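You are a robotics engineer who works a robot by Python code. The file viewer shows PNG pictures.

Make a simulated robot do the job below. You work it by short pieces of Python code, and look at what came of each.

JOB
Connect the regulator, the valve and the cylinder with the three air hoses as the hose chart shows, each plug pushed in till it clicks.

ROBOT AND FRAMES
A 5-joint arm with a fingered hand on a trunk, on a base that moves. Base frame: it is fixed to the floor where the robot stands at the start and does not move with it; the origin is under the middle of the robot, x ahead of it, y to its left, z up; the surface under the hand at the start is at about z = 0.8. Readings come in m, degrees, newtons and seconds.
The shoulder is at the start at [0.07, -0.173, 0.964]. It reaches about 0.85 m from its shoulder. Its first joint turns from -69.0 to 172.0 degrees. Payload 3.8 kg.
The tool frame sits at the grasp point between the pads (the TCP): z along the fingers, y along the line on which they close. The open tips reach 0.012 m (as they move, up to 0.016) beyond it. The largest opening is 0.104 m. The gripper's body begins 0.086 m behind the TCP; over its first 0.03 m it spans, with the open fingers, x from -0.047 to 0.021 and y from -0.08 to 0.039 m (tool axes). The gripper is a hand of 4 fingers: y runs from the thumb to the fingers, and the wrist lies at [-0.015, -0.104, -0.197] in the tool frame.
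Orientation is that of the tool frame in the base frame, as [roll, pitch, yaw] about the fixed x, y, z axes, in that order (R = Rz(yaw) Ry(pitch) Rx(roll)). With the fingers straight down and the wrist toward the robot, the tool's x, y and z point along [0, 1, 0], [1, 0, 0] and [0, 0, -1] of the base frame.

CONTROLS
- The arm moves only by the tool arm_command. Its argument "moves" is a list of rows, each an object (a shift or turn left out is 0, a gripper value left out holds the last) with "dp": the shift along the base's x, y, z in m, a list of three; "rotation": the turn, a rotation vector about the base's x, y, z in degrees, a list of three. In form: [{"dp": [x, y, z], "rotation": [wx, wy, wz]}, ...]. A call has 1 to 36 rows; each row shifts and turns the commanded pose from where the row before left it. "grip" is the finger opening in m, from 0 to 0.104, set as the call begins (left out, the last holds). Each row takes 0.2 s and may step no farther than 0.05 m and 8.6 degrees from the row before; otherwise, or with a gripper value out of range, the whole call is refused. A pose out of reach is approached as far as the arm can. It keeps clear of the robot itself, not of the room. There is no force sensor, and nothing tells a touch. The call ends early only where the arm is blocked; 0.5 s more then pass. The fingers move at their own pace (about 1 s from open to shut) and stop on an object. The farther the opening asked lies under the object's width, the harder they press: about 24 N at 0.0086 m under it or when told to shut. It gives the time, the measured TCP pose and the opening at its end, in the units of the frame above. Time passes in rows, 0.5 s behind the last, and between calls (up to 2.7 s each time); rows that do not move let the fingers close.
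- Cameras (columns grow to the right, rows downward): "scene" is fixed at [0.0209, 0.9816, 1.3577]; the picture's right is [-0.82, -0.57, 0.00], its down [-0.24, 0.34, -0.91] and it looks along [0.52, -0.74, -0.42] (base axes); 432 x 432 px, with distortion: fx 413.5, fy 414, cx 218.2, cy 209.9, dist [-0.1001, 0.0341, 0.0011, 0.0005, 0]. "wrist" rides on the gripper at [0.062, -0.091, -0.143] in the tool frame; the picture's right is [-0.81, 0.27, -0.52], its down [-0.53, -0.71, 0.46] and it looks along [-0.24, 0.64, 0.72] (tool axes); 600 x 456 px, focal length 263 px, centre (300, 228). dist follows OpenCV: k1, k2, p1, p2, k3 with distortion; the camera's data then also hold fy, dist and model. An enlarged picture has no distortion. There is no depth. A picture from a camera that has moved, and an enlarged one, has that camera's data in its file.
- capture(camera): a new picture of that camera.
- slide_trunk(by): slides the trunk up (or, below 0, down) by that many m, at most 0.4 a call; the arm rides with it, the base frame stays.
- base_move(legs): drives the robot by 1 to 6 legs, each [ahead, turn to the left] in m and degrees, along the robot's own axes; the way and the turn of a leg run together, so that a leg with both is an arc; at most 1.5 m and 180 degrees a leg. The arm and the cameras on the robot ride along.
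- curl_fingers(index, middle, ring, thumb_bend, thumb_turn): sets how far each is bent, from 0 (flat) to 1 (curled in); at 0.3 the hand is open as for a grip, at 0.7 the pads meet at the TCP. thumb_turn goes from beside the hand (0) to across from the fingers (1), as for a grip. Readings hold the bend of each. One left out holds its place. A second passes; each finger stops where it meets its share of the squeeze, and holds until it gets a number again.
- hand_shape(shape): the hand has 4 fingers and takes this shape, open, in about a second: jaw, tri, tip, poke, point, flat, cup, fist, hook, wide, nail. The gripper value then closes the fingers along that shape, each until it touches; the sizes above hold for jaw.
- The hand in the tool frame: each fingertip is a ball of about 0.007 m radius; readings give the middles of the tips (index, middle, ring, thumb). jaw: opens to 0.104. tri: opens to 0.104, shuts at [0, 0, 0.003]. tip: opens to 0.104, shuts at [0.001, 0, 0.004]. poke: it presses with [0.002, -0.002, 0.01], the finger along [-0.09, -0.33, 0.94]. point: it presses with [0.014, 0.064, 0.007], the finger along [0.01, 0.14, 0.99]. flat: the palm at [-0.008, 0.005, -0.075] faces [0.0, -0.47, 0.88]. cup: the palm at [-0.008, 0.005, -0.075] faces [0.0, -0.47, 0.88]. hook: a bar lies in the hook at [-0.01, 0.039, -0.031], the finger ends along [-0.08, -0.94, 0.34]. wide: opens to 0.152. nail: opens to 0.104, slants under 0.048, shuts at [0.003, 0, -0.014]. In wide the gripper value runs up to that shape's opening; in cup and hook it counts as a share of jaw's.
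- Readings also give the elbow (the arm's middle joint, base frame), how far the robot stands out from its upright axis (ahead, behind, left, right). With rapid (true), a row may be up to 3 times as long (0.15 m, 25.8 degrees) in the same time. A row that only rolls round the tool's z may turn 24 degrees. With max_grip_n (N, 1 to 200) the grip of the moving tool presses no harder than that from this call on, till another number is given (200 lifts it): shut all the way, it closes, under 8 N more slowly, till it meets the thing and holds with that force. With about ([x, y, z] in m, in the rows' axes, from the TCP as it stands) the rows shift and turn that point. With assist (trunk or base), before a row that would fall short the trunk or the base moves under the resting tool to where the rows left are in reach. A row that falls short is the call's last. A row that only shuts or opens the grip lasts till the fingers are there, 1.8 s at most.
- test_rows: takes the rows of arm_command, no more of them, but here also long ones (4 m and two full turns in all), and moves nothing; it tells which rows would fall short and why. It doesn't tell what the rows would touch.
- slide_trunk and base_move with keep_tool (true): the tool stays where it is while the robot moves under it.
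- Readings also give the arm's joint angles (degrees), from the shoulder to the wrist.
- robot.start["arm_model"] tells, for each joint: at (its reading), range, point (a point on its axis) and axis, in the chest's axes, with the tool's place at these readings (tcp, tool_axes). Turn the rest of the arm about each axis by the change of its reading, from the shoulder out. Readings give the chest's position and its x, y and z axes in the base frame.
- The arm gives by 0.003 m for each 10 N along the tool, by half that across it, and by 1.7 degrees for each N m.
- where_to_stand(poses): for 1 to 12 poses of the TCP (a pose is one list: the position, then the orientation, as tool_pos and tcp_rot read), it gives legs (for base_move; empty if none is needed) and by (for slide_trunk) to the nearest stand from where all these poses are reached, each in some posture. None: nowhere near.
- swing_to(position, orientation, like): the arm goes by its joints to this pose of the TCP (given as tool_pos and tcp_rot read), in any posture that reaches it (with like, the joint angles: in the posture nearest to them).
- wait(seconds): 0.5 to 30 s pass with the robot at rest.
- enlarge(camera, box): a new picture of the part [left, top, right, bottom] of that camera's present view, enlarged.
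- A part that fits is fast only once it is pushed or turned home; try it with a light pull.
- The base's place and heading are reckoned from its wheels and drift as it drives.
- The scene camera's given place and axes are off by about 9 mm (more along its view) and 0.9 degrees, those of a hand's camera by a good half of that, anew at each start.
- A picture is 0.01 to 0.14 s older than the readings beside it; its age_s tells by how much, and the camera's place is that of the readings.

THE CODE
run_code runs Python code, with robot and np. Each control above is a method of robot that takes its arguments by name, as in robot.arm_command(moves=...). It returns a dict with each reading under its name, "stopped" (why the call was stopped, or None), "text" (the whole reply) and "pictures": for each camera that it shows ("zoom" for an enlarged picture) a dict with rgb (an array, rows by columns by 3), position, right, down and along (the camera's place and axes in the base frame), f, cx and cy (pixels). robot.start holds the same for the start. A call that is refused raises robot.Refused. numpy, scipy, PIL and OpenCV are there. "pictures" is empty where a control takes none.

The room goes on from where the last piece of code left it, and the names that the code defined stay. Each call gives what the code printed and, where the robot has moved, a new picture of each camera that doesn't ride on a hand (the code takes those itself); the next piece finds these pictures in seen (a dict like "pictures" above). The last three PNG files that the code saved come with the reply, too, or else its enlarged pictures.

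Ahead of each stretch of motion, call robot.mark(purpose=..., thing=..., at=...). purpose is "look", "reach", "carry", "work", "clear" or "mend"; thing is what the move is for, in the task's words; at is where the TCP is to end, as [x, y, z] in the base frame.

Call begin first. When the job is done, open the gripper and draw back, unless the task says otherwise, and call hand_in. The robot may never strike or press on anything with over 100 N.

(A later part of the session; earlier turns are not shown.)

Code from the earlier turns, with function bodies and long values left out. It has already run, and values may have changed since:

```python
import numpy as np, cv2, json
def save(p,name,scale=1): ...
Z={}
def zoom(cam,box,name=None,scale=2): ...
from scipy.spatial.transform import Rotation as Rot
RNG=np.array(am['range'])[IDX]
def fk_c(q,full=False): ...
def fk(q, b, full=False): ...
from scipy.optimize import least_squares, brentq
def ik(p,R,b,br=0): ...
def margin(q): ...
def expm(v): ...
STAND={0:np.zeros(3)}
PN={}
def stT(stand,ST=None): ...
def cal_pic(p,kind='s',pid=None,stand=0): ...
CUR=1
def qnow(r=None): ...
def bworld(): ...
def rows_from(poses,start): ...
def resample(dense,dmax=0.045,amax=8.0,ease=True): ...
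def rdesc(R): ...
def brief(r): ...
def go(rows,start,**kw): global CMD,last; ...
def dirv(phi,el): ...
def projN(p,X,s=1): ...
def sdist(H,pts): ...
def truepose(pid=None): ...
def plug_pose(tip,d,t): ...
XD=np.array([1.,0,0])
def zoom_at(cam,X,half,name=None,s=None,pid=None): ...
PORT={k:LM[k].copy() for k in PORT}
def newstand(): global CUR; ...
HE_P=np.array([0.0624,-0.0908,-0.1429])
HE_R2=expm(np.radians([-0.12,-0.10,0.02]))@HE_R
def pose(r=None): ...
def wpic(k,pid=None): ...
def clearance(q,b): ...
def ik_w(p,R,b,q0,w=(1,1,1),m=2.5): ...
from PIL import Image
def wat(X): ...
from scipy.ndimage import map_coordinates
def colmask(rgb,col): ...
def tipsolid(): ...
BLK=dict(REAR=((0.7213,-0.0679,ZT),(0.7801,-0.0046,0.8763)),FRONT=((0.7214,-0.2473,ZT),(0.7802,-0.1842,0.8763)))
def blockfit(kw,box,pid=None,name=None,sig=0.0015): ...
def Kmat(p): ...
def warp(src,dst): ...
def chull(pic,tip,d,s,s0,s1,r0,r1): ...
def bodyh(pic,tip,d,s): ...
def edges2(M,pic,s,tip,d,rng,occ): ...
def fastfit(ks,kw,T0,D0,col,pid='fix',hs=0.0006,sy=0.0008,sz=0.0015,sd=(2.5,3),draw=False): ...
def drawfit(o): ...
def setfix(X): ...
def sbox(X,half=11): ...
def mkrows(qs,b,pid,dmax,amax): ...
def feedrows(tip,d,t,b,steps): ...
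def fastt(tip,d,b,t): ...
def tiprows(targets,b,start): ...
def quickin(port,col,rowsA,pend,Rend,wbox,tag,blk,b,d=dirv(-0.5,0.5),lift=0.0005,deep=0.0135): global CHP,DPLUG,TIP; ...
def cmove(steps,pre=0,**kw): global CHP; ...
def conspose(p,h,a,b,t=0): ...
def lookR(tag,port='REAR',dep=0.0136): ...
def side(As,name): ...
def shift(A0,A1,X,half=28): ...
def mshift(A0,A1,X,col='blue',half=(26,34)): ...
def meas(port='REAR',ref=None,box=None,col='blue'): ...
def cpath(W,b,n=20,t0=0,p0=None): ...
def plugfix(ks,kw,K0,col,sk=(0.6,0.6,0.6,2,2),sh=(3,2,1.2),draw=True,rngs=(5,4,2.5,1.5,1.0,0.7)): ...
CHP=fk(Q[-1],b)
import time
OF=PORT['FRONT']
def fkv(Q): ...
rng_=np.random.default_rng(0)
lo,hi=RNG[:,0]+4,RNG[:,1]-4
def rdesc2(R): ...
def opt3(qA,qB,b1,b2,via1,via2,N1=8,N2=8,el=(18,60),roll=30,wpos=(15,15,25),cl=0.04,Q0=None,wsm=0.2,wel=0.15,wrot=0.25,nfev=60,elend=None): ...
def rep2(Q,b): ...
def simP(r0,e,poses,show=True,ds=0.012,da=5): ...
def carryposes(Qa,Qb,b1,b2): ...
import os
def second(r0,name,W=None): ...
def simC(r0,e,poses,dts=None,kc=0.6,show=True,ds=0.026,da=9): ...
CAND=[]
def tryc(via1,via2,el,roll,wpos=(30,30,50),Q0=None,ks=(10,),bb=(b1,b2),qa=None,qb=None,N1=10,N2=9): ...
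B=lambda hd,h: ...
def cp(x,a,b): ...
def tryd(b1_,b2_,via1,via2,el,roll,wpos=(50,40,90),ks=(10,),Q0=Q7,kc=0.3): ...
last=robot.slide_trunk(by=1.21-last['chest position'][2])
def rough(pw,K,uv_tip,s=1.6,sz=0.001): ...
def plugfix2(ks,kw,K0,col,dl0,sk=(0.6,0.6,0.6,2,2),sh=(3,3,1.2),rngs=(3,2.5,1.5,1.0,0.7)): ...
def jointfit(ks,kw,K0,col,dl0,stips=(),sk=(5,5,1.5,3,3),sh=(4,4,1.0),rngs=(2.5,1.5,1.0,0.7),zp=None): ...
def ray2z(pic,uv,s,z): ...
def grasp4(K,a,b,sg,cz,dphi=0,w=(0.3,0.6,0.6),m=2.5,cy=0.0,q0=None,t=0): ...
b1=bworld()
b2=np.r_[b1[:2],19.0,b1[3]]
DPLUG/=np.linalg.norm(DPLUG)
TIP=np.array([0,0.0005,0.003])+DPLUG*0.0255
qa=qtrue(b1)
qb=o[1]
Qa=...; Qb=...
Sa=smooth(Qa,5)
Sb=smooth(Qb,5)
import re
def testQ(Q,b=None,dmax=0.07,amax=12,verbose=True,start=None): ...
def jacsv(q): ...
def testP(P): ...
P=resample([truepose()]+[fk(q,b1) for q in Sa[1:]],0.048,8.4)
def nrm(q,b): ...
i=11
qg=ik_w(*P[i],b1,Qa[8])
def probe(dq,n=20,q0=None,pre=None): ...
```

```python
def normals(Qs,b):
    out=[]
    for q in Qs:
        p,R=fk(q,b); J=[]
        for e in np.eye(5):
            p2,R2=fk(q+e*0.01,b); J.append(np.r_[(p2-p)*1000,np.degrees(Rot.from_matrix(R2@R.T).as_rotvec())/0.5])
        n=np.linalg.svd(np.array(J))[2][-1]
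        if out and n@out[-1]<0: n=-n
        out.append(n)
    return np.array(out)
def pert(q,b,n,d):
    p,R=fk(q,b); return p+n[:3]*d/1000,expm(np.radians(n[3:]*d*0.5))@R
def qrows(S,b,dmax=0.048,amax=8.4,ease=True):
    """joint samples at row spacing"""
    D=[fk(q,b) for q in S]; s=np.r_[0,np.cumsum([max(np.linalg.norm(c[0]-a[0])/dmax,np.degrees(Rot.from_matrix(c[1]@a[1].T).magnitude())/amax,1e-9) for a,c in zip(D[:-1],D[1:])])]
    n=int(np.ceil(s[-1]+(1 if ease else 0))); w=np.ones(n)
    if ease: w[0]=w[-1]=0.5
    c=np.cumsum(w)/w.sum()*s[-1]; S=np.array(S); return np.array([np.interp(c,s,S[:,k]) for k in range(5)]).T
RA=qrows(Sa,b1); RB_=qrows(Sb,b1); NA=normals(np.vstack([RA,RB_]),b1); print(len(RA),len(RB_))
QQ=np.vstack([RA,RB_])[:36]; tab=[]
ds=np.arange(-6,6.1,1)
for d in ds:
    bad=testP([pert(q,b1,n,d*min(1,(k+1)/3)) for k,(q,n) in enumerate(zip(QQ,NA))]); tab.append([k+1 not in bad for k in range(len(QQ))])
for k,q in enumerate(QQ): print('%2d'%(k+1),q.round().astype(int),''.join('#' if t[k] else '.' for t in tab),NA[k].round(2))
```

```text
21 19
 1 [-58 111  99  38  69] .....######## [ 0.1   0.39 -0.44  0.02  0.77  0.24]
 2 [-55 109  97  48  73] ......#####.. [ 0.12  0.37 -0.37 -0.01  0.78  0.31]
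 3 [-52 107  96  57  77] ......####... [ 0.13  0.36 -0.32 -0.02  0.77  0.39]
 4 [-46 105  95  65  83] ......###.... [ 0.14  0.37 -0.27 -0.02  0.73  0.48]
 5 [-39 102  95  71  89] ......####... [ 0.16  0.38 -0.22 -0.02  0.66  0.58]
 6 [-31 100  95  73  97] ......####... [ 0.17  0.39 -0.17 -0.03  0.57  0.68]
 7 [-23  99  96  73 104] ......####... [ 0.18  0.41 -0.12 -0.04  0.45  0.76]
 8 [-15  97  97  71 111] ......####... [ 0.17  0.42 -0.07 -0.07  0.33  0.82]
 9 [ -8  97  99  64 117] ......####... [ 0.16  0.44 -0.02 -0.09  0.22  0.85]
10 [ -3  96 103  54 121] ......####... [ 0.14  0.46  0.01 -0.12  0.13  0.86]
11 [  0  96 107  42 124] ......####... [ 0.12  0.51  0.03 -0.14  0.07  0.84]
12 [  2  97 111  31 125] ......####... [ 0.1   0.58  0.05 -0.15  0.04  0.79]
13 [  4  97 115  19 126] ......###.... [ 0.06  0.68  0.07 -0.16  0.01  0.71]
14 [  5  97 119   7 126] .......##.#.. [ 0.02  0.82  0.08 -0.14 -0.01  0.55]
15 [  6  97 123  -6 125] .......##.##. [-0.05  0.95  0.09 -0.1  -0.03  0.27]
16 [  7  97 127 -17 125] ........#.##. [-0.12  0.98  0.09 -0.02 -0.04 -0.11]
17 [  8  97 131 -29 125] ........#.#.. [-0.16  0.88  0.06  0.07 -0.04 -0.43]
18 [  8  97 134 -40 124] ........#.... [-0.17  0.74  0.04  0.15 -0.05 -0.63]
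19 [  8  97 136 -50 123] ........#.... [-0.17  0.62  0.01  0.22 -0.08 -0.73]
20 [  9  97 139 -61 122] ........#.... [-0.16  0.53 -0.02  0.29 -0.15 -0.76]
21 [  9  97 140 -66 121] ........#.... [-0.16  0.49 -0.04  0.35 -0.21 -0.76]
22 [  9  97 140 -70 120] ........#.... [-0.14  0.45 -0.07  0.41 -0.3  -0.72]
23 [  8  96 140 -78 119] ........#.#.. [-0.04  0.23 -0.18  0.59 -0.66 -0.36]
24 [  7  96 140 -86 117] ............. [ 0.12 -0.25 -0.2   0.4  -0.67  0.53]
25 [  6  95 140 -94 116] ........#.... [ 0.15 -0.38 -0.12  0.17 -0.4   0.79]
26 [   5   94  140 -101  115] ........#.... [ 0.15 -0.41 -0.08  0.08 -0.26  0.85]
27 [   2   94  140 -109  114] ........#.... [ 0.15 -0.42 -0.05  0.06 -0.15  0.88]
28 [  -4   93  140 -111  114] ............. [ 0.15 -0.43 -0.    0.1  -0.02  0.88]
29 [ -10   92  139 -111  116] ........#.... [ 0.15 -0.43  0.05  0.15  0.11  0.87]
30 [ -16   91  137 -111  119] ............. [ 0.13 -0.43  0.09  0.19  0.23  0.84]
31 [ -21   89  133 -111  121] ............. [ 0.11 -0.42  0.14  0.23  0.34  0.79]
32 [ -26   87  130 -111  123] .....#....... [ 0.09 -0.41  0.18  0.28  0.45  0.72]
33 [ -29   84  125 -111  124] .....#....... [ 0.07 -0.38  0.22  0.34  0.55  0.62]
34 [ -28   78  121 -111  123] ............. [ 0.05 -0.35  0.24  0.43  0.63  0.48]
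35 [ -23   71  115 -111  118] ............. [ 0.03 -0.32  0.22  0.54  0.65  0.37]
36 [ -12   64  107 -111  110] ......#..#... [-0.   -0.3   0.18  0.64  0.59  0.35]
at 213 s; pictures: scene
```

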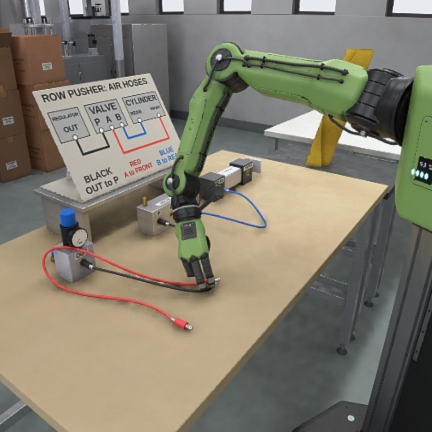

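```python
def centre(QQ,b,lead=(),d0=1.5,step=0.75,verbose=True):
    N=normals(QQ,b); P=list(lead); out=[]
    for k,(q,n) in enumerate(zip(QQ,N)):
        ok=lambda d:(len(P)+1) not in testP(P+[pert(q,b,n,d)])
        c=next((d for d in d0+np.array([0,1,-1,2,-2,3,-3,4,-4,5,-5,6,-6])*step if ok(d)),None)
        if c is None: print(k+1,q.round(),'none'); out.append((np.nan,np.nan)); P.append(pert(q,b,n,d0)); continue
        lo_=hi_=c
        while lo_>c-6 and ok(lo_-step): lo_-=step
        while hi_<c+6 and ok(hi_+step): hi_+=step
        d0=(lo_+hi_)/2; out.append((lo_,hi_)); P.append(pert(q,b,n,d0))
        if verbose: print(k+1,q.round().astype(int),round(lo_,2),round(hi_,2))
    return P,np.array(out),N
t_=time.time(); QQ=np.vstack([RA,RB_])[:36]; PC,BD,NA=centre(QQ,b1); print(time.time()-t_)
print(robot.test_rows(moves=[{'dp':[0,0,0]}])['text']); p,R=pose(); print([(p+R@np.array(f_)).round(4) for f_ in last['fingertips']]); print(last['text'])
```

```text
1 [-58 111  99  38  69] 0.0 3.0
2 [-55 109  97  48  73] 0.0 2.25
3 [-52 107  96  57  77] -0.38 2.62
4 [-46 105  95  65  83] -0.38 2.62
5 [-39 102  95  71  89] -1.12 1.88
6 [-31 100  95  73  97] -0.38 1.88
7 [-23  99  96  73 104] -0.75 2.25
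8 [-15  97  97  71 111] 0.0 3.0
9 [ -8  97  99  64 117] 0.0 3.0
10 [ -3  96 103  54 121] 0.0 2.25
11 [  0  96 107  42 124] -0.38 2.62
12 [  2  97 111  31 125] -0.38 2.62
13 [  4  97 115  19 126] -0.38 3.38
14 [  5  97 119   7 126] 0.0 3.75
15 [  6  97 123  -6 125] 0.38 4.88
16 [  7  97 127 -17 125] 0.38 4.88
17 [  8  97 131 -29 125] 0.38 4.12
18 [  8  97 134 -40 124] 0.0 3.75
19 [  8  97 136 -50 123] -0.38 3.38
20 [  9  97 139 -61 122] 0.0 3.0
21 [  9  97 140 -66 121] 0.0 3.0
22 [  9  97 140 -70 120] 0.0 2.25
23 [  8  96 140 -78 119] 0.38 3.38
24 [  7  96 140 -86 117] -4.88 1.12
25 [  6  95 140 -94 116] -1.88 0.38
26 [   5   94  140 -101  115] -2.25 0.75
27 [   2   94  140 -109  114] -2.25 0.75
28 [  -4   93  140 -111  114] -2.25 0.75
29 [ -10   92  139 -111  116] -2.25 0.75
30 [ -16   91  137 -111  119] -2.25 0.0
31 [ -21   89  133 -111  121] -2.62 0.38
32 [ -26   87  130 -111  123] -2.62 0.38
33 [ -29   84  125 -111  124] -2.62 0.38
34 [ -28   78  121 -111  123] -2.62 0.38
35 [ -23   71  115 -111  118] -2.62 0.38
36 [ -12   64  107 -111  110] -2.62 0.38
88.07154488563538
every row is in reach
fingertips at the last pose, as now bent (base frame): [[0.459, 0.365, 0.812], [0.473, 0.376, 0.808], [0.512, 0.376, 0.87], [0.481, 0.349, 0.812]]
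[array([0.4597, 0.3649, 0.8136]), array([0.4737, 0.3752, 0.8078]), array([0.5123, 0.3748, 0.8702]), array([0.4819, 0.3479, 0.8119])]
time_s: 213.0
tool_pos: [0.4747, 0.3586, 0.8126]
tcp_rot: [178.5, -14.0, -146.3]
opening: 0.0189
shape: tri
bend: [0.65, 0.65, 1.0, 0.64, 1.0]
fingertips: [[0.0091, 0.0139, 0.0023], [-0.0092, 0.0146, 0.0037], [-0.0249, -0.0053, -0.0651], [-0.0001, -0.0125, 0.0011]]
joint angles: [-59.7, 111.3, 0.0, 99.6, 0.0, 33.2, 68.1]
elbow: [0.5449, 0.1719, 1.2471]
joints allow a turn about the tool's z of: [0.0, 0.0]
trunk travel left (down, up): [-0.663, 0.277]
robot x, y, heading: [0.0213, 0.2048, 64.6]
stands out: [0.404, 0.272, 0.309, 0.555]
chest position: [0.023, 0.2046, 1.21]
chest axes: [[0.4269, 0.9043, 0.0], [-0.9043, 0.4269, 0.0002], [0.0002, -0.0001, 1.0]]
at 213 s; pictures: scene
```

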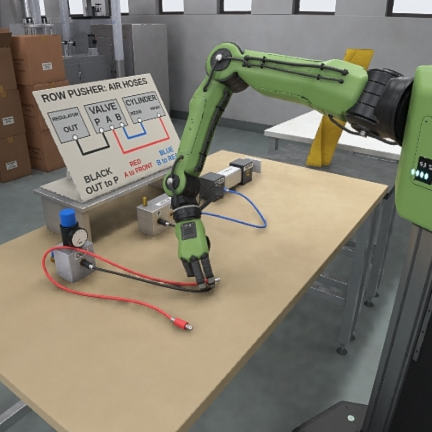

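```python
cen=BD.mean(1); keep=np.arange(36)!=23; A_=np.vstack([NA[keep][:,:3],np.eye(3)*0.15]); dlt=np.linalg.lstsq(A_,np.r_[cen[keep],0,0,0],rcond=None)[0]; print(dlt,(NA[keep][:,:3]@dlt-cen[keep]).round(1))
b1c=b1+np.array([dlt[0],dlt[1],0,dlt[2]])*[1e-3,1e-3,0,1e-3]
p0,R0w=truepose(); q1=RA[0]; Rs,_=stT(CUR)
P1=[(p0,R0w)]+[(p0+(fk(q1,b1c)[0]-p0)*f,expm(Rot.from_matrix(fk(q1,b1c)[1]@R0w.T).as_rotvec()*f)@R0w) for f in (0.2,0.55,1.0)]
print(P1[-1][0]-p0,testP(P1[1:]+[fk(q,b1c) for q in np.vstack([RA[1:],RB_])[:33]]))
WB=[228,212,372,322]
robot.mark(purpose='carry',thing='red hose plug to cylinder FRONT',at=wat(OF-XD*0.05+[0,0,0.004]))
go(rows_from([(Rs.T@a_,Rs.T@B_) for a_,B_ in P1[1:]],(Rs.T@p0,Rs.T@R0w)),pose())
Z['wl1']=zoom('wrist',[int(v) for v in (205,225,331,321)],'a.png',1.6)
```

```text
[-0.3234  2.4572 -0.9848] [-0.2  0.1  0.  -0.   0.7  0.3  0.3 -0.5 -0.5 -0.   0.1  0.2  0.1  0.  -0.4 -0.3 -0.1 -0.   0.1 -0.1 -0.2  0.1 -1.1 -0.1 -0.2 -0.3 -0.4 -0.4 -0.1 -0.1 -0.1 -0.1  0.   0.1  0.2]
[-0.0066  0.0038  0.0123] []
stopped None | t 214.1 | world [0.4639 0.3707 0.8265] [-144.4   17.    -3.9] | open 0.0152 | q [-58.6 110.9  98.9  37.8  69.5] | h 1.2102
   tips [[0.0089, 0.013, 0.0041], [-0.0091, 0.0139, 0.003], [-0.0257, -0.004, -0.0657], [0.0003, -0.0135, 0.0017]] [0.66, 0.65, 1.0, 0.64, 1.0]
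   meas-cmd [ 0.4488 -2.0278  0.8449] [-0.1999 -0.1594  0.0431]
at 214 s; pictures: scene, a.png
```

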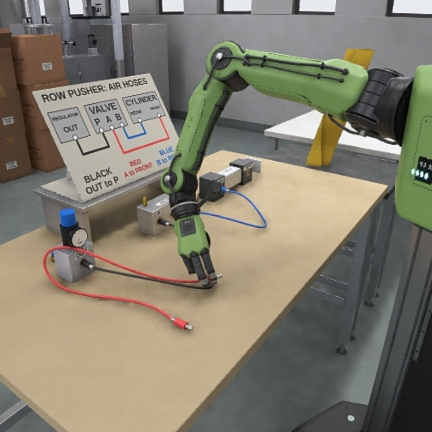

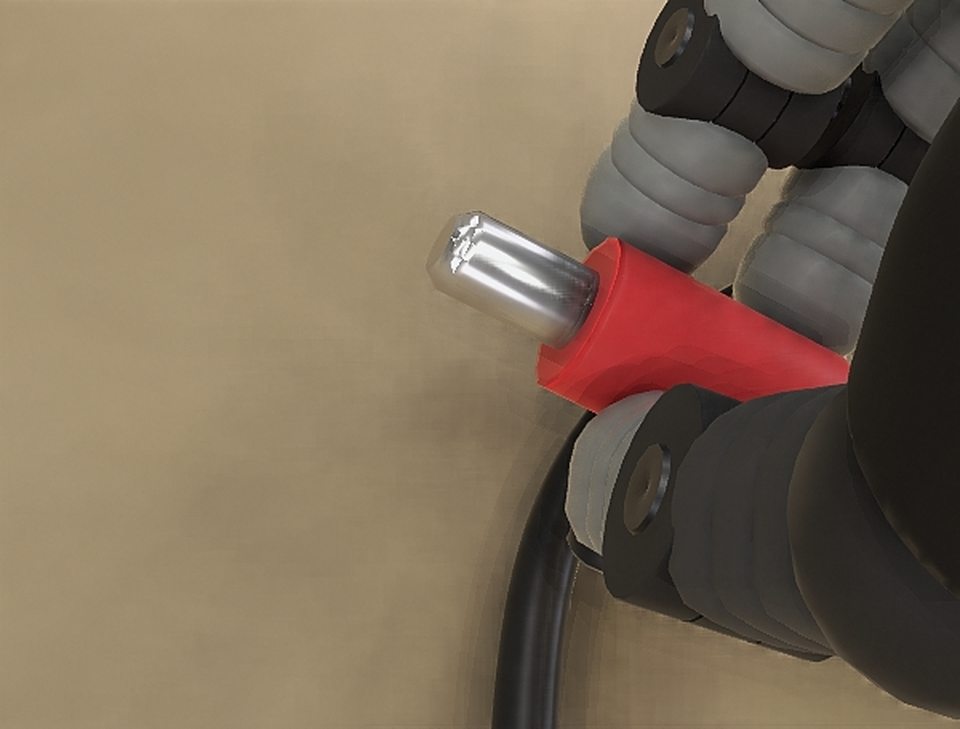

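```python
p,R=truepose(); Z['wl2']=zoom('wrist',[205,225,331,321]); Z['sl2']=zoom_at('scene',p,18)
print(np.abs(cv2.GaussianBlur(Z['wl2']['rgb'].astype(float),(0,0),2)-cv2.GaussianBlur(Z['wl1']['rgb'].astype(float),(0,0),2)).max())
K=(p+R@TIP,R@DPLUG)
KL=plugfix2('sl2','wl2',K,'red',np.zeros(3),sk=(2,2,2,4,4),sh=(1.2,1.2,0.8)); p,R=truepose('fix'); T_=R.T@(KL[0]-p); D_=R.T@KL[1]; print('TIP',T_,'D',D_,'at TCP',T_-D_*T_[0]/D_[0])
pic=cal_pic(Z['sl2']); im=np.array(Image.open('a.png'))
for f_ in last['fingertips'][:2]:
    X=p+R@np.array(f_); u=projN(pic,X,2)[0]; r_=0.007*pic['f']*2/((X-pic['position'])@pic['along']); print(u,r_); cv2.circle(im,(int(u[0]),int(u[1])),int(r_),(255,0,255),1,cv2.LINE_AA)
Image.fromarray(im).save('a.png')
```

```text
10.129933296185413
tip [0.443  0.3557 0.8285] phi,el [-140.5   14.9] hand fix [-0.55  0.41 -0.14] n [40, 8] rms 0.21
TIP [ 0.025  -0.0011  0.0053] D [ 0.9972 -0.0674  0.0309] at TCP [0.     0.0006 0.0045]
[540.2284 533.9066] 76.58659853358184
[348.2015 577.0679] 76.52183718591576
at 214 s; pictures: b.png, a.png
```

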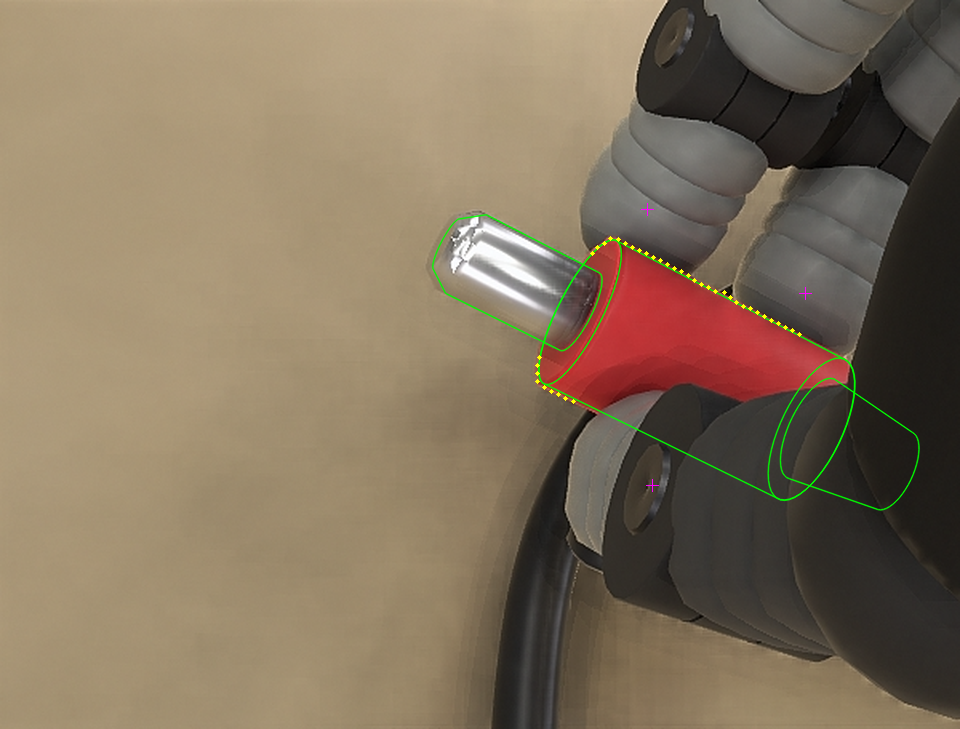

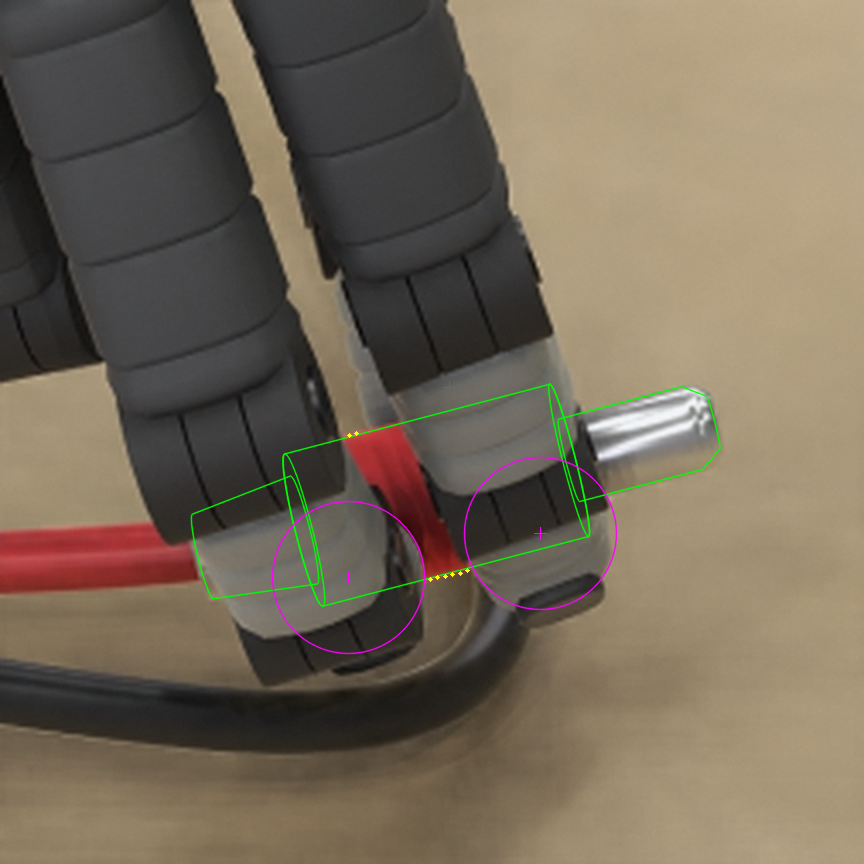

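```python
last=robot.wait(seconds=2.0); brief(last)
Z['wl3']=zoom('wrist',[205,225,331,321]); Z['sl3']=zoom_at('scene',p,18)
KL2=plugfix2('sl3','wl3',KL,'red',np.zeros(3),sk=(2,2,2,4,4),sh=(1.2,1.2,0.8)); p,R=truepose('fix'); T2=R.T@(KL2[0]-p); D2=R.T@KL2[1]; print('TIP',T2,'D',D2,'at TCP',T2-D2*T2[0]/D2[0])
def flow(k0,k1,uv,half=30):
    g=lambda a:cv2.GaussianBlur(colmask(a['rgb'],'red').clip(-1,1).astype(np.float32),(0,0),1.2)
    a,c=g(Z[k0]),g(Z[k1]); yy,xx=np.mgrid[-half:half+1,-half:half+1]; sm=lambda im,d:map_coordinates(im,[uv[1]+yy+d[1],uv[0]+xx+d[0]],order=1)
    return least_squares(lambda d:(sm(c,d)-sm(a,(0,0))).ravel(),[0.1,0.1]).x.round(2)
print('px shift (6.7 px/mm)',flow('wl2','wl3',(382,160)),flow('wl2','wl3',(345,230),18))
```

```text
stopped None | t 216.1 | world [0.4638 0.3702 0.8265] [-144.3   17.1   -3.9] | open 0.0151 | q [-58.6 110.9  98.8  37.9  69.5] | h 1.2102
   tips [[0.0089, 0.013, 0.0041], [-0.0091, 0.0139, 0.003], [-0.0257, -0.004, -0.0657], [0.0003, -0.0135, 0.0017]] [0.66, 0.65, 1.0, 0.64, 1.0]
tip [0.4433 0.3552 0.8287] phi,el [-141.1   15.2] hand fix [-0.28  0.29 -0.14] n [40, 9] rms 0.2
TIP [ 0.0249 -0.001   0.0052] D [ 0.9979 -0.0572  0.0296] at TCP [0.     0.0004 0.0044]
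px shift (6.7 px/mm) [0.77 0.75] [0.47 0.45]
at 216 s; pictures: scene, b.png, a.png
```

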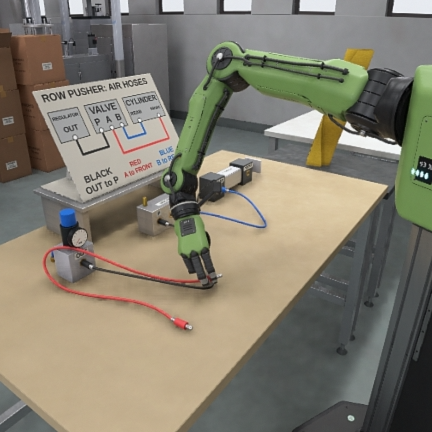

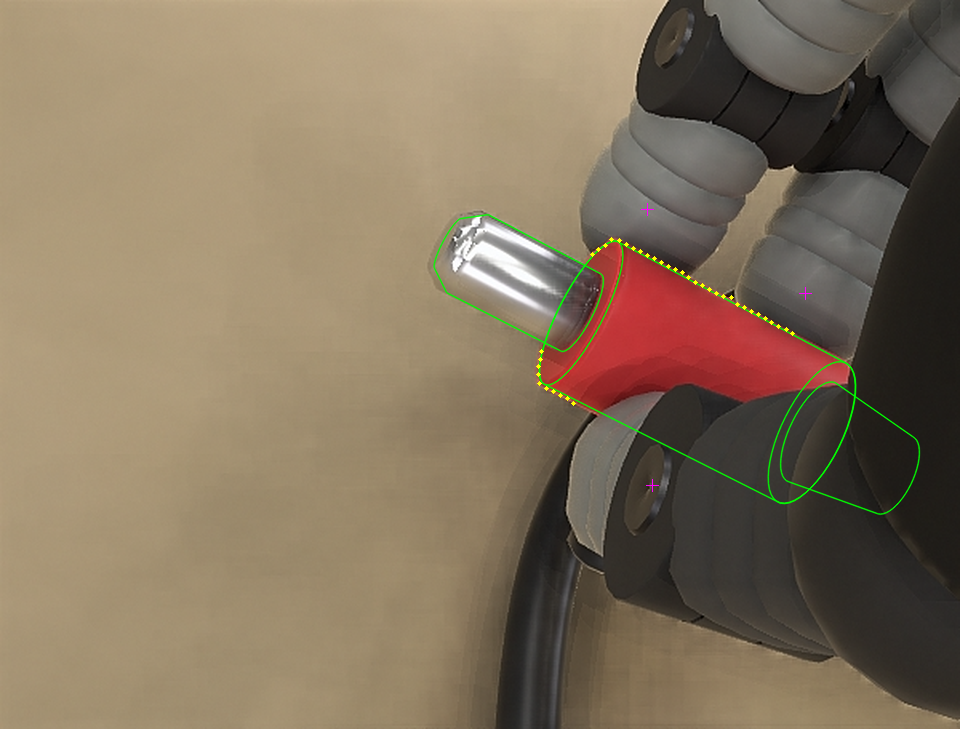

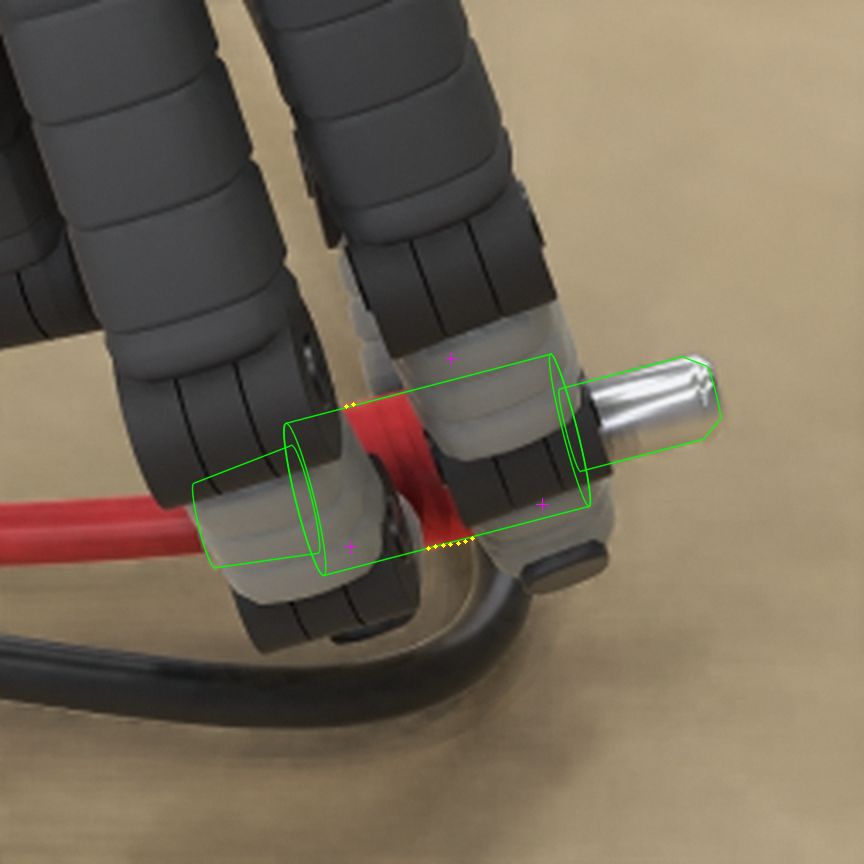

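```python
TIP,DPLUG=T2,D2; PN.pop('fix',None)
def blockfit2(pw,box,sig=(4,4,1.2),name=None,span=16):
    a=cv2.GaussianBlur(pw['rgb'].astype(np.float32),(0,0),0.7); s_=a.sum(-1); M=np.minimum(0.06-(a[...,0]-a[...,2])/(s_+20),(430-s_)/1500)
    lo,hi=map(np.array,box); C=np.array([[x,y,z] for x in (lo[0],hi[0]) for y in (lo[1],hi[1]) for z in (lo[2],hi[2])]); ins=np.sign(C-C.mean(0))*np.where(C[:,2:]>0.85,[1,1,1],[1,1,0])*0.00028
    def hull(dl):
        P=projN(pw,C-dl-ins,1.6); return P[cv2.convexHull(P.astype(np.float32),returnPoints=False)[:,0]]
    def samples(H,sp):
        e=np.roll(H,-1,0)-H; L=np.linalg.norm(e,axis=1); U=[];N=[]
        for u0,e_,l in zip(H,e,L):
            t=e_/l; n=np.array([t[1],-t[0]]); n*=np.sign(n@(u0-H.mean(0))); k=np.arange(14,l-14,sp); U.append(u0+k[:,None]*t); N.append(np.tile(n,(len(k),1)))
        return np.vstack(U),np.vstack(N)
    look=lambda P:map_coordinates(M,[P[...,1]/1.6-0.5,P[...,0]/1.6-0.5],order=1,cval=np.nan)
    best=(0,0,0)
    if span:
        gx=np.arange(-span,span+1,2.); GG=np.array([[x,y,0] for x in gx for y in gx])/1000; P0=projN(pw,C,1.6); idx=cv2.convexHull(P0.astype(np.float32),returnPoints=False)[:,0]
        PP=projN(pw,(C[idx][None]-GG[:,None]).reshape(-1,3),1.6).reshape(len(GG),-1,2); e=np.roll(PP,-1,1)-PP; L=np.linalg.norm(e,axis=2); n=np.stack([e[...,1],-e[...,0]],-1)/L[...,None]; n*=np.sign((n*(PP-PP.mean(1,keepdims=True))).sum(-1))[...,None]
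        f_=np.linspace(0.1,0.9,9); U=PP[:,:,None]+e[:,:,None]*f_[:,None]; sc=(((look(U-7*n[:,:,None])>0)&(look(U+7*n[:,:,None])<0)).mean(2)*L).sum(1)-2e5*(GG**2).sum(1); best=GG[sc.argmax()]*1000
    x=np.array(best,float)
    for rng in (12,7,4):
        U,N=samples(hull(x/1000),12); ts=np.arange(-rng-5,rng+5,0.25); P=U[:,None]+ts[None,:,None]*N[:,None]; v=look(P); pos=np.cumsum(v>0,1); neg=np.cumsum(v<0,1); j=np.arange(16,len(ts)-18)
        ok=(pos[:,j]-pos[:,j-16]==16)&(neg[:,j+17]-neg[:,j+1]==16); sc=np.where(ok,np.abs(ts[j])[None],1e9); E=P[np.arange(len(U)),j[sc.argmin(1)]][sc.min(1)<1e8]
        f=lambda x:np.r_[x/np.array(sig),sdist(hull(x/1000),E)/3.5]
        for it in range(2):
            r=f(x); J=np.array([(f(x+0.05*e_)-r)/0.05 for e_ in np.eye(3)]).T; w=(1+r*r)**-0.5; w[:3]=1; x=x-np.linalg.solve(J.T@(J*w[:,None]),J.T@(w*r))
    out=dict(dl=x/1000,n=len(E),rms=float(3.5*np.sqrt((f(x)[3:]**2).mean())),H=hull(x/1000),E=E,pw=pw,coarse=best)
    if name: drawblock(out,name)
    return out
def drawblock(o,name):
    print('block',(o['dl']*1000).round(2),'coarse',o['coarse'],'n',o['n'],'rms',round(o['rms'],1)); im=np.array(Image.fromarray(o['pw']['rgb']).resize((960,729))); cv2.polylines(im,[o['H'].astype(np.int32)],True,(0,255,0),1)
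    for w in o['E']: cv2.circle(im,(int(w[0]),int(w[1])),2,(255,0,0),-1)
    Image.fromarray(im).save(name)
for k_,off,nm_ in (('wR8',[0.009,-0.007,0],'a.png'),('wY',[-0.006,0.01,0],None),('wR3',[0,0,0],'b.png')):
    pw=cal_pic(Z[k_],'w',None,8); pw['position']=pw['position']+off; t_=time.time()
    try: o=blockfit2(pw,BLK['REAR']); print(k_,round(time.time()-t_,2),off); drawblock(o,nm_ or 'x.png')
    except Exception as e: print(k_,'ERR',e)
os.remove('x.png') if os.path.exists('x.png') else None
# predicted view at the stop
p,R=fk(qb,b2); Rc=R@HE_R2; pp=dict(position=p+R@HE_P,right=Rc[:,0],down=Rc[:,1],along=Rc[:,2],f=263,cx=300,cy=228); lo_,hi_=BLK['FRONT']
print(projN(pp,np.array([[x,y,z] for x in (lo_[0],hi_[0]) for y in (lo_[1],hi_[1]) for z in (lo_[2],hi_[2])]),1).round().T, projN(pp,np.array([p+R@TIP,p+R@(TIP-DPLUG*0.04)]),1).round())
```

```text
wR8 0.04 [0.009, -0.007, 0]
block [-8.38  8.53 -0.64] coarse [-8. 10.  0.] n 118 rms 1.4
wY 0.03 [-0.006, 0.01, 0]
block [ 6.41 -8.57  0.36] coarse [ 6. -8.  0.] n 101 rms 1.3
wR3 0.03 [0, 0, 0]
block [ 0.81  1.07 -0.7 ] coarse [0. 2. 0.] n 116 rms 1.4
[[240. 275. 197. 225. 176. 192. 115. 107.]
 [237. 181. 303. 256. 199. 125. 258. 186.]] [[268. 263.]
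 [317. 288.]]
at 216 s; pictures: a.png, b.png
```

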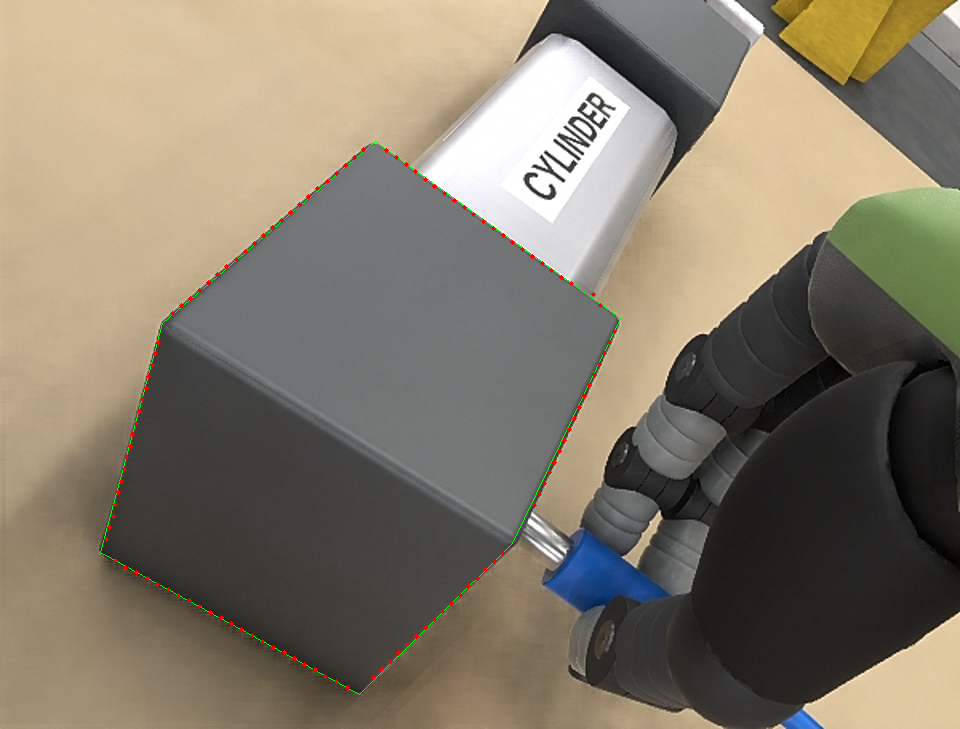

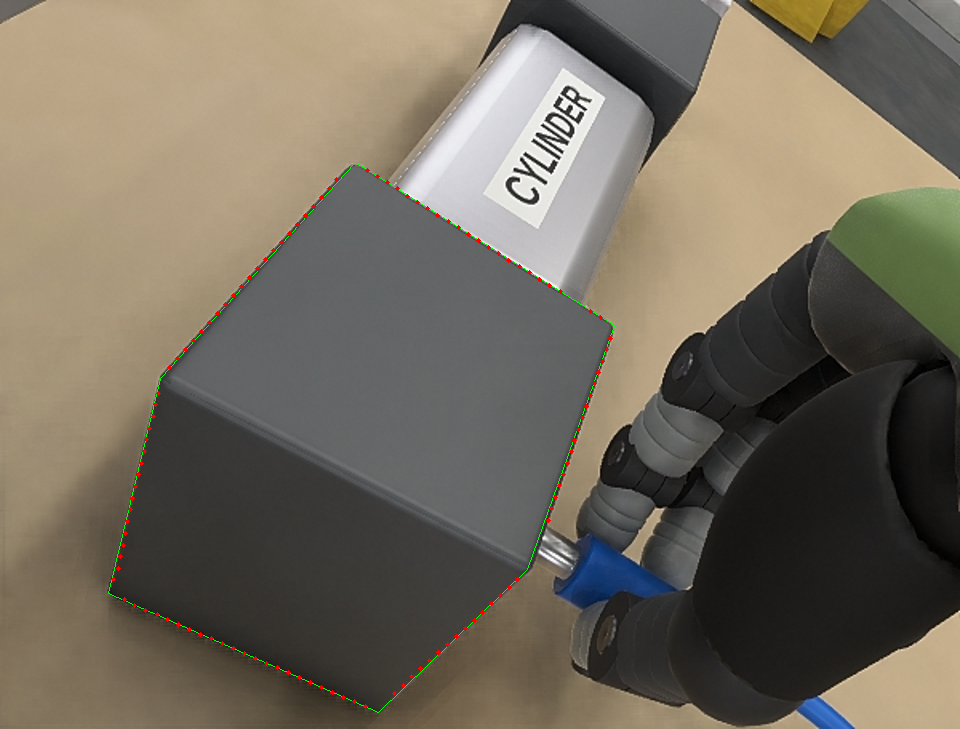

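```python
WBF=[70,95,370,323]
def relrows(qs,q0,b):
    Rs,_=stT(CUR); P=[fk(q,b) for q in [q0]+list(qs)]; P=[(Rs.T@a_,Rs.T@B_) for a_,B_ in P]; return rows_from(P[1:],P[0])
def followQ(S,b,rows=None,**kw):
    global last
    S=np.array(S)
    for tr in range(3):
        last=robot.arm_command(moves=rows or relrows(qrows(S,b),S[0],b),**kw); rows=None; q=qnow()
        if np.abs(q-S[-1]).max()<3.5 and 'short' not in last['text']: return True
        print('fell short at',q,last['text'][:200]); i=np.abs(S-q).max(1).argmin()
        if i>=len(S)-2: return True
        S=np.vstack([q,S[i+2:]])
    return False
def feed(port,p,R,b,d=dirv(-0.5,0.5),lift=0.0004,deep=0.011,amax=0.7):
    global CHP
    O=PORT[port]+[0,0,lift]; tip=p+R@TIP; d0=R@DPLUG; dm=d0+amax*(d-d0); dm/=np.linalg.norm(dm); g0=(tip-O)[0]; T=[]
    if g0<-0.011: T+=[(O+XD*(0.62*g0)+0.25*(tip-O)*[0,1,1],(0.3*d0+0.7*dm)/np.linalg.norm(0.3*d0+0.7*dm)),(O+XD*min(0.25*g0,-0.004),dm)]
    else: T+=[(O+XD*min(g0+0.001,-0.003),dm)]
    T+=[(O+XD*-0.0003,dm),(O+XD*0.0035,dm)]; n=len(T); T+=[(O+XD*(0.0035+(deep-0.0035)*f)+[0,0.0006*f,0.0003],dm) for f in (0.5,1)]
    rows=tiprows(T,b,(p,R)); go(rows[:n],pose()); go([{'dp':[0,0,0]}]+rows[n:],pose(),grip=0.0,max_grip_n=20)
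    CHP=plug_pose(*T[-1],fastt(*T[-1],b,rdesc(R)[2]))
def hoverlook(port,tag,wbox,blk,col='red'):
    PN.pop('fix',None)
    Z['w'+tag]=robot.enlarge(camera='wrist',box=wbox)['pictures']['zoom']; ta=time.time(); p,R=truepose()
    ob=blk('w'+tag); setfix(p+ob['dl']) if ob['n']>25 else None
    p,R=truepose('fix'); Z['s'+tag]=robot.enlarge(camera='scene',box=sbox(p+R@TIP*0.3,14))['pictures']['zoom']
    o=fastfit('s'+tag,'w'+tag,TIP,DPLUG,col,sy=0.0012,sz=0.002,sd=(6,5)); return ob,o
i0=np.abs(np.array(Sa)-RA[0]).max(1).argmin(); S1=[RA[0]]+Sa[i0+2:]; rows1=relrows(qrows(S1,b1),S1[0],b1)
tr=robot.test_rows(moves=rows1)['text']; print(len(rows1),tr[:150]); ob=o=None
if tr.startswith('every'):
    turn=19.0-bworld()[2]; tt=[last['time_s']]
    ok=followQ(S1,b1,rows1); tt.append(last['time_s']); op=[last['opening']]
    if ok and last['opening']>0.006:
        last=robot.base_move(legs=[[0,turn]]); tt.append(last['time_s']); op.append(last['opening']); qM=qnow()
        newstand(); STAND[CUR]=STAND[CUR]+[-0.0004,-0.0031,np.radians(-0.26)]; b2a=bworld()
        Xh=OF-XD*0.024+[0,0,0.001]; Dsave=DPLUG.copy(); dh=dirv(6,2); qb2=ik(*plug_pose(Xh,dh,fastt(Xh,dh,b2a,0)),b2a)[0]
        S2=np.array(Sb)+(qb2-Sb[-1])*np.clip(np.linspace(-1,1,len(Sb)),0,1)[:,None]
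        ok=followQ(S2,b2a); tt.append(last['time_s']); op.append(last['opening'])
        if ok and last['opening']>0.005:
            try:
                ob,o=hoverlook('FRONT','f1',WBF,lambda k:blockfit2(wpic(k),BLK['FRONT']))
                Z['wf2']=robot.enlarge(camera='wrist',box=WBF)['pictures']['zoom']
                uv=projN(o['V'][0][0],o['p']+o['R']@(o['T']-o['D']*0.017),1)[0]; fl=flow('wf1','wf2',uv,26); print('flow px',fl)
                good=ob['n']>25 and ob['rms']<3.5 and o['n'][0]>=10 and o['rms']<1.0
                if good and (o['c'][1]>6.5 or np.abs(fl).max()>1.2):
                    TIP,DPLUG=o['T'],o['D']; p,R=truepose('fix'); feed('FRONT',p+o['dl'],R,bworld()); print('FED')
            except Exception as e: print('look failed',repr(e))
    print('times',tt,'openings',op); brief(last); print(bworld())
    if ob is not None: drawblock(ob,'c.png')
    if o is not None: drawfit(o); print('tip-port',(o['K'][0]-OF)*1000,np.degrees([np.arctan2(o['K'][1][1],o['K'][1][0]),np.arcsin(o['K'][1][2])]))
```

```text
20 every row is in reach
fingertips at the last pose, as now bent (base frame): [[0.557, 0.54, 1.29], [0.57, 0.53, 1.283], [0.546, 0.46, 1.287], [0.548, 
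times [216.1, 220.6] openings [0.0]
stopped None | t 220.6 | world [0.5468 0.54   1.2772] [144.6  26.7 -53.7] | open 0.0 | q [  8.5  97.2 140.1 -66.  121.8] | h 1.211
   tips [[0.0092, 0.0038, 0.0034], [-0.0081, 0.0046, 0.0035], [-0.025, -0.0057, -0.0625], [-0.0003, -0.0039, 0.0016]] [0.71, 0.71, 1.0, 0.7, 1.0]
[ 0.0202  0.21   65.3855  1.211 ]
at 221 s; pictures: scene
```

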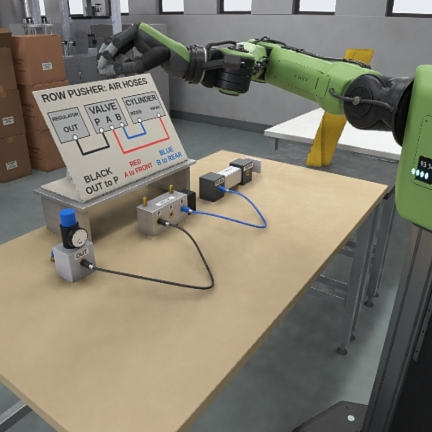

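```python
full=robot.capture(camera='scene')['pictures']['scene']; save(full,'a.png',2.5)
w=robot.capture(camera='wrist')['pictures']['wrist']; save(w,'b.png',1.8)
m=colmask(full['rgb'],'red')>0; ys,xs=np.where(m); print(len(xs),sorted(set(zip((xs//10*10).tolist(),(ys//10*10).tolist()))))
save(zoom('scene',[0,200,216,416]),'c.png',2.4)
```

```text
95 [(10, 80), (110, 130), (110, 140), (120, 140), (120, 150), (130, 140), (130, 150), (140, 140), (150, 140), (160, 130), (160, 140)]
at 221 s; pictures: a.png, b.png, c.png
```

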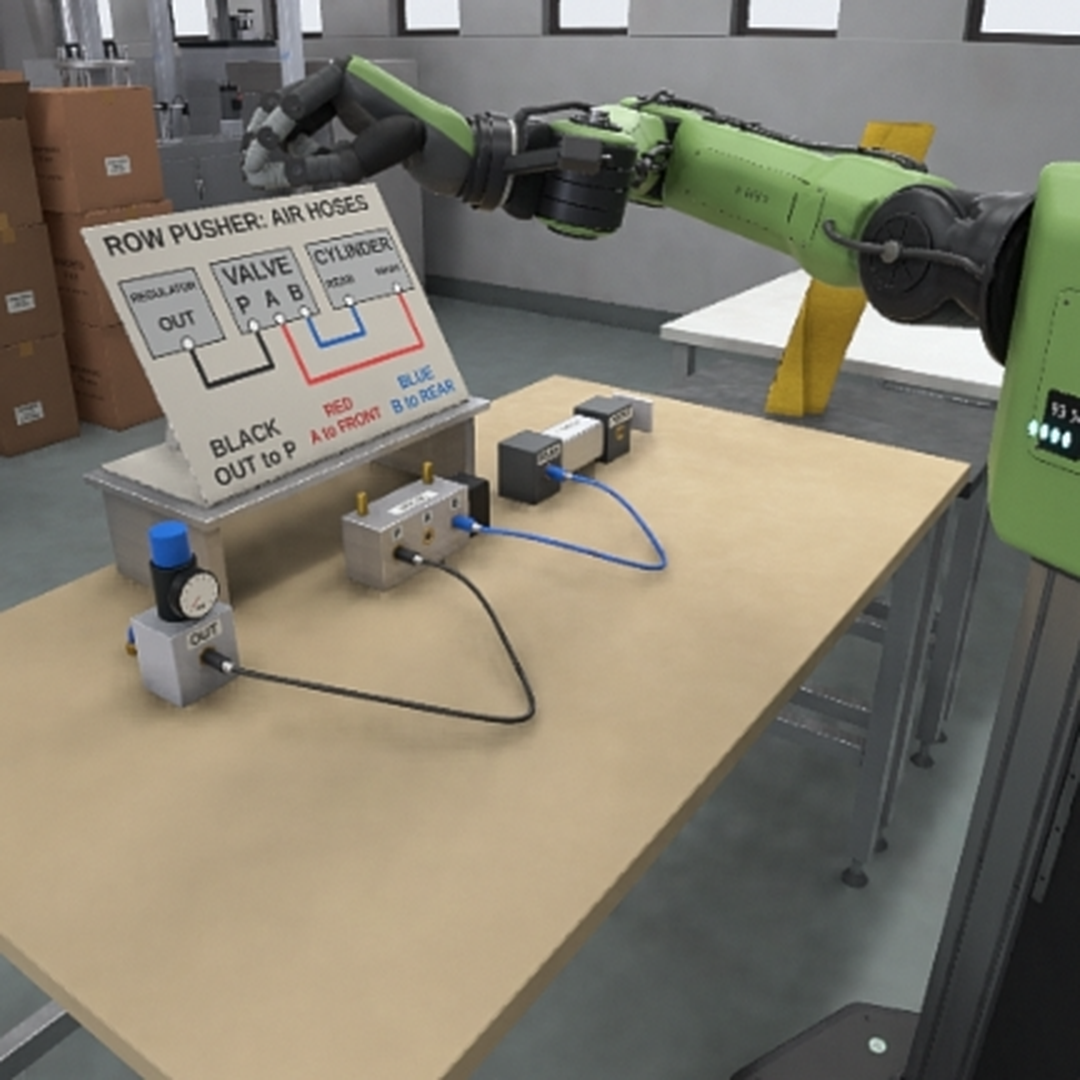

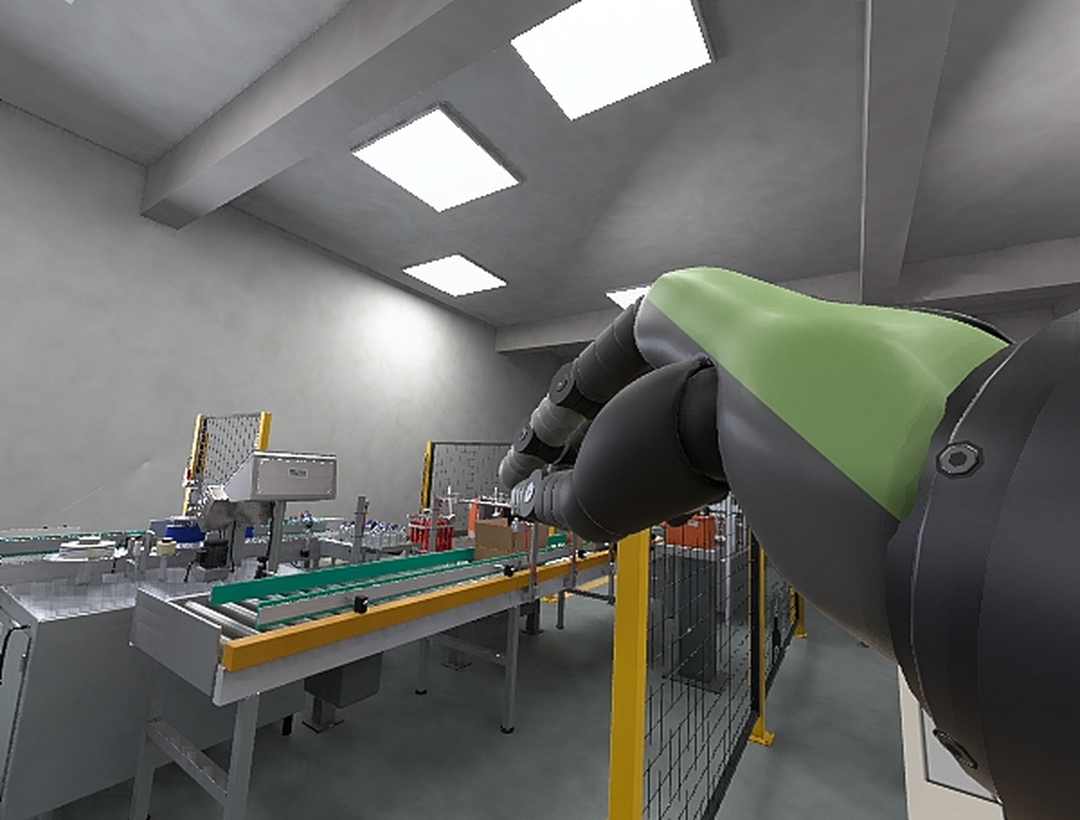

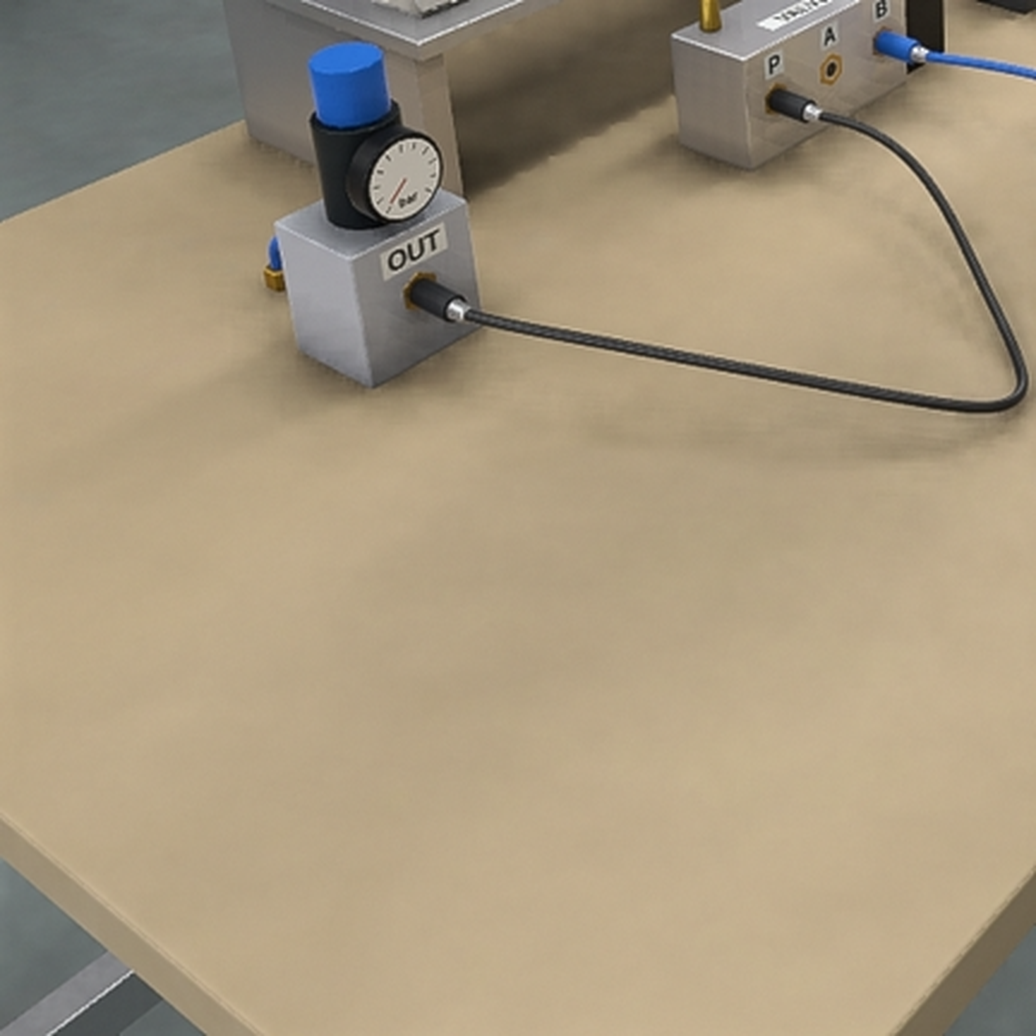

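```python
b=bworld(); q0=qnow()
def campose(q,b):
    p,R=fk(q,b); Rc=R@HE_R2; return dict(position=p+R@HE_P,right=Rc[:,0],down=Rc[:,1],along=Rc[:,2],f=263,cx=300,cy=228)
def lookat(q0,b,Xc,Xt,uv=(220,170),wq=0.01,wp=(8,15,8),starts=None):
    lo,hi=RNG[:,0]+5,RNG[:,1]-5; lo[2]=20; res=[]
    def f(q):
        c=campose(q,b); d=c['along']+c['right']*(uv[0]-300)/263+c['down']*(uv[1]-228)/263; d/=np.linalg.norm(d); t=np.array(Xt)-c['position']; t/=np.linalg.norm(t)
        return np.r_[(d-t)*6,(c['position']-Xc)*wp,(q-q0)*wq,np.maximum(0,0.08-clearance(q,b))*100]
    for s_ in [q0]+list(starts or []):
        s=least_squares(f,np.clip(s_,lo+0.1,hi-0.1),bounds=(lo,hi)); res.append((s.cost,s.x))
    return sorted(res,key=lambda a:a[0])
st=[lo+(hi-lo)*rng_.random(5) for _ in range(14)]
seen_=[]
for c_,q in lookat(q0,b,np.array([0.58,0.76,1.25]),(0.7,1.0,0),starts=st):
    if any(np.abs(q-s).max()<5 for s in seen_): continue
    seen_.append(q); c=campose(q,b); p,R=fk(q,b); print(round(c_,2),q.round(),'cam',c['position'].round(2),'along',c['along'].round(2),'tcp',p.round(2))
    print('    floor px',projN(c,np.array([[0.3,0.9,0],[1.0,0.9,0],[0.3,1.5,0],[1.0,1.5,0],[0.9,0.7,0.8]]),1).round().tolist())
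```

```text
1.41 [  66.   -1.   62. -110.  155.] cam [0.51 0.76 1.21] along [-0.13  0.19 -0.97] tcp [0.47 0.82 1.05]
    floor px [[320.0, 218.0], [192.0, 124.0], [250.0, 310.0], [128.0, 232.0], [85.0, -54.0]]
1.63 [  78.   13.   37. -110.   54.] cam [0.55 0.77 1.22] along [ 0.17 -0.19 -0.97] tcp [0.55 0.72 1.05]
    floor px [[174.0, 276.0], [260.0, 144.0], [28.0, 199.0], [138.0, 62.0], [369.0, 96.0]]
7.22 [-45. 142.  83.  38. -95.] cam [0.65 0.59 1.19] along [-0.29  0.2  -0.93] tcp [0.57 0.63 1.04]
    floor px [[288.0, 227.0], [239.0, 70.0], [181.0, 251.0], [120.0, 114.0], [194.0, -47.0]]
29.75 [ 98. -13. 139. 110.  97.] cam [0.22 0.38 1.4 ] along [-0.02 -0.47 -0.88] tcp [0.19 0.29 1.25]
    floor px [[20.0, 131.0], [63.0, -52.0], [-279.0, 47.0], [-225.0, -211.0], [30.0, -346.0]]
at 221 s; pictures: none, as the robot has not moved
```

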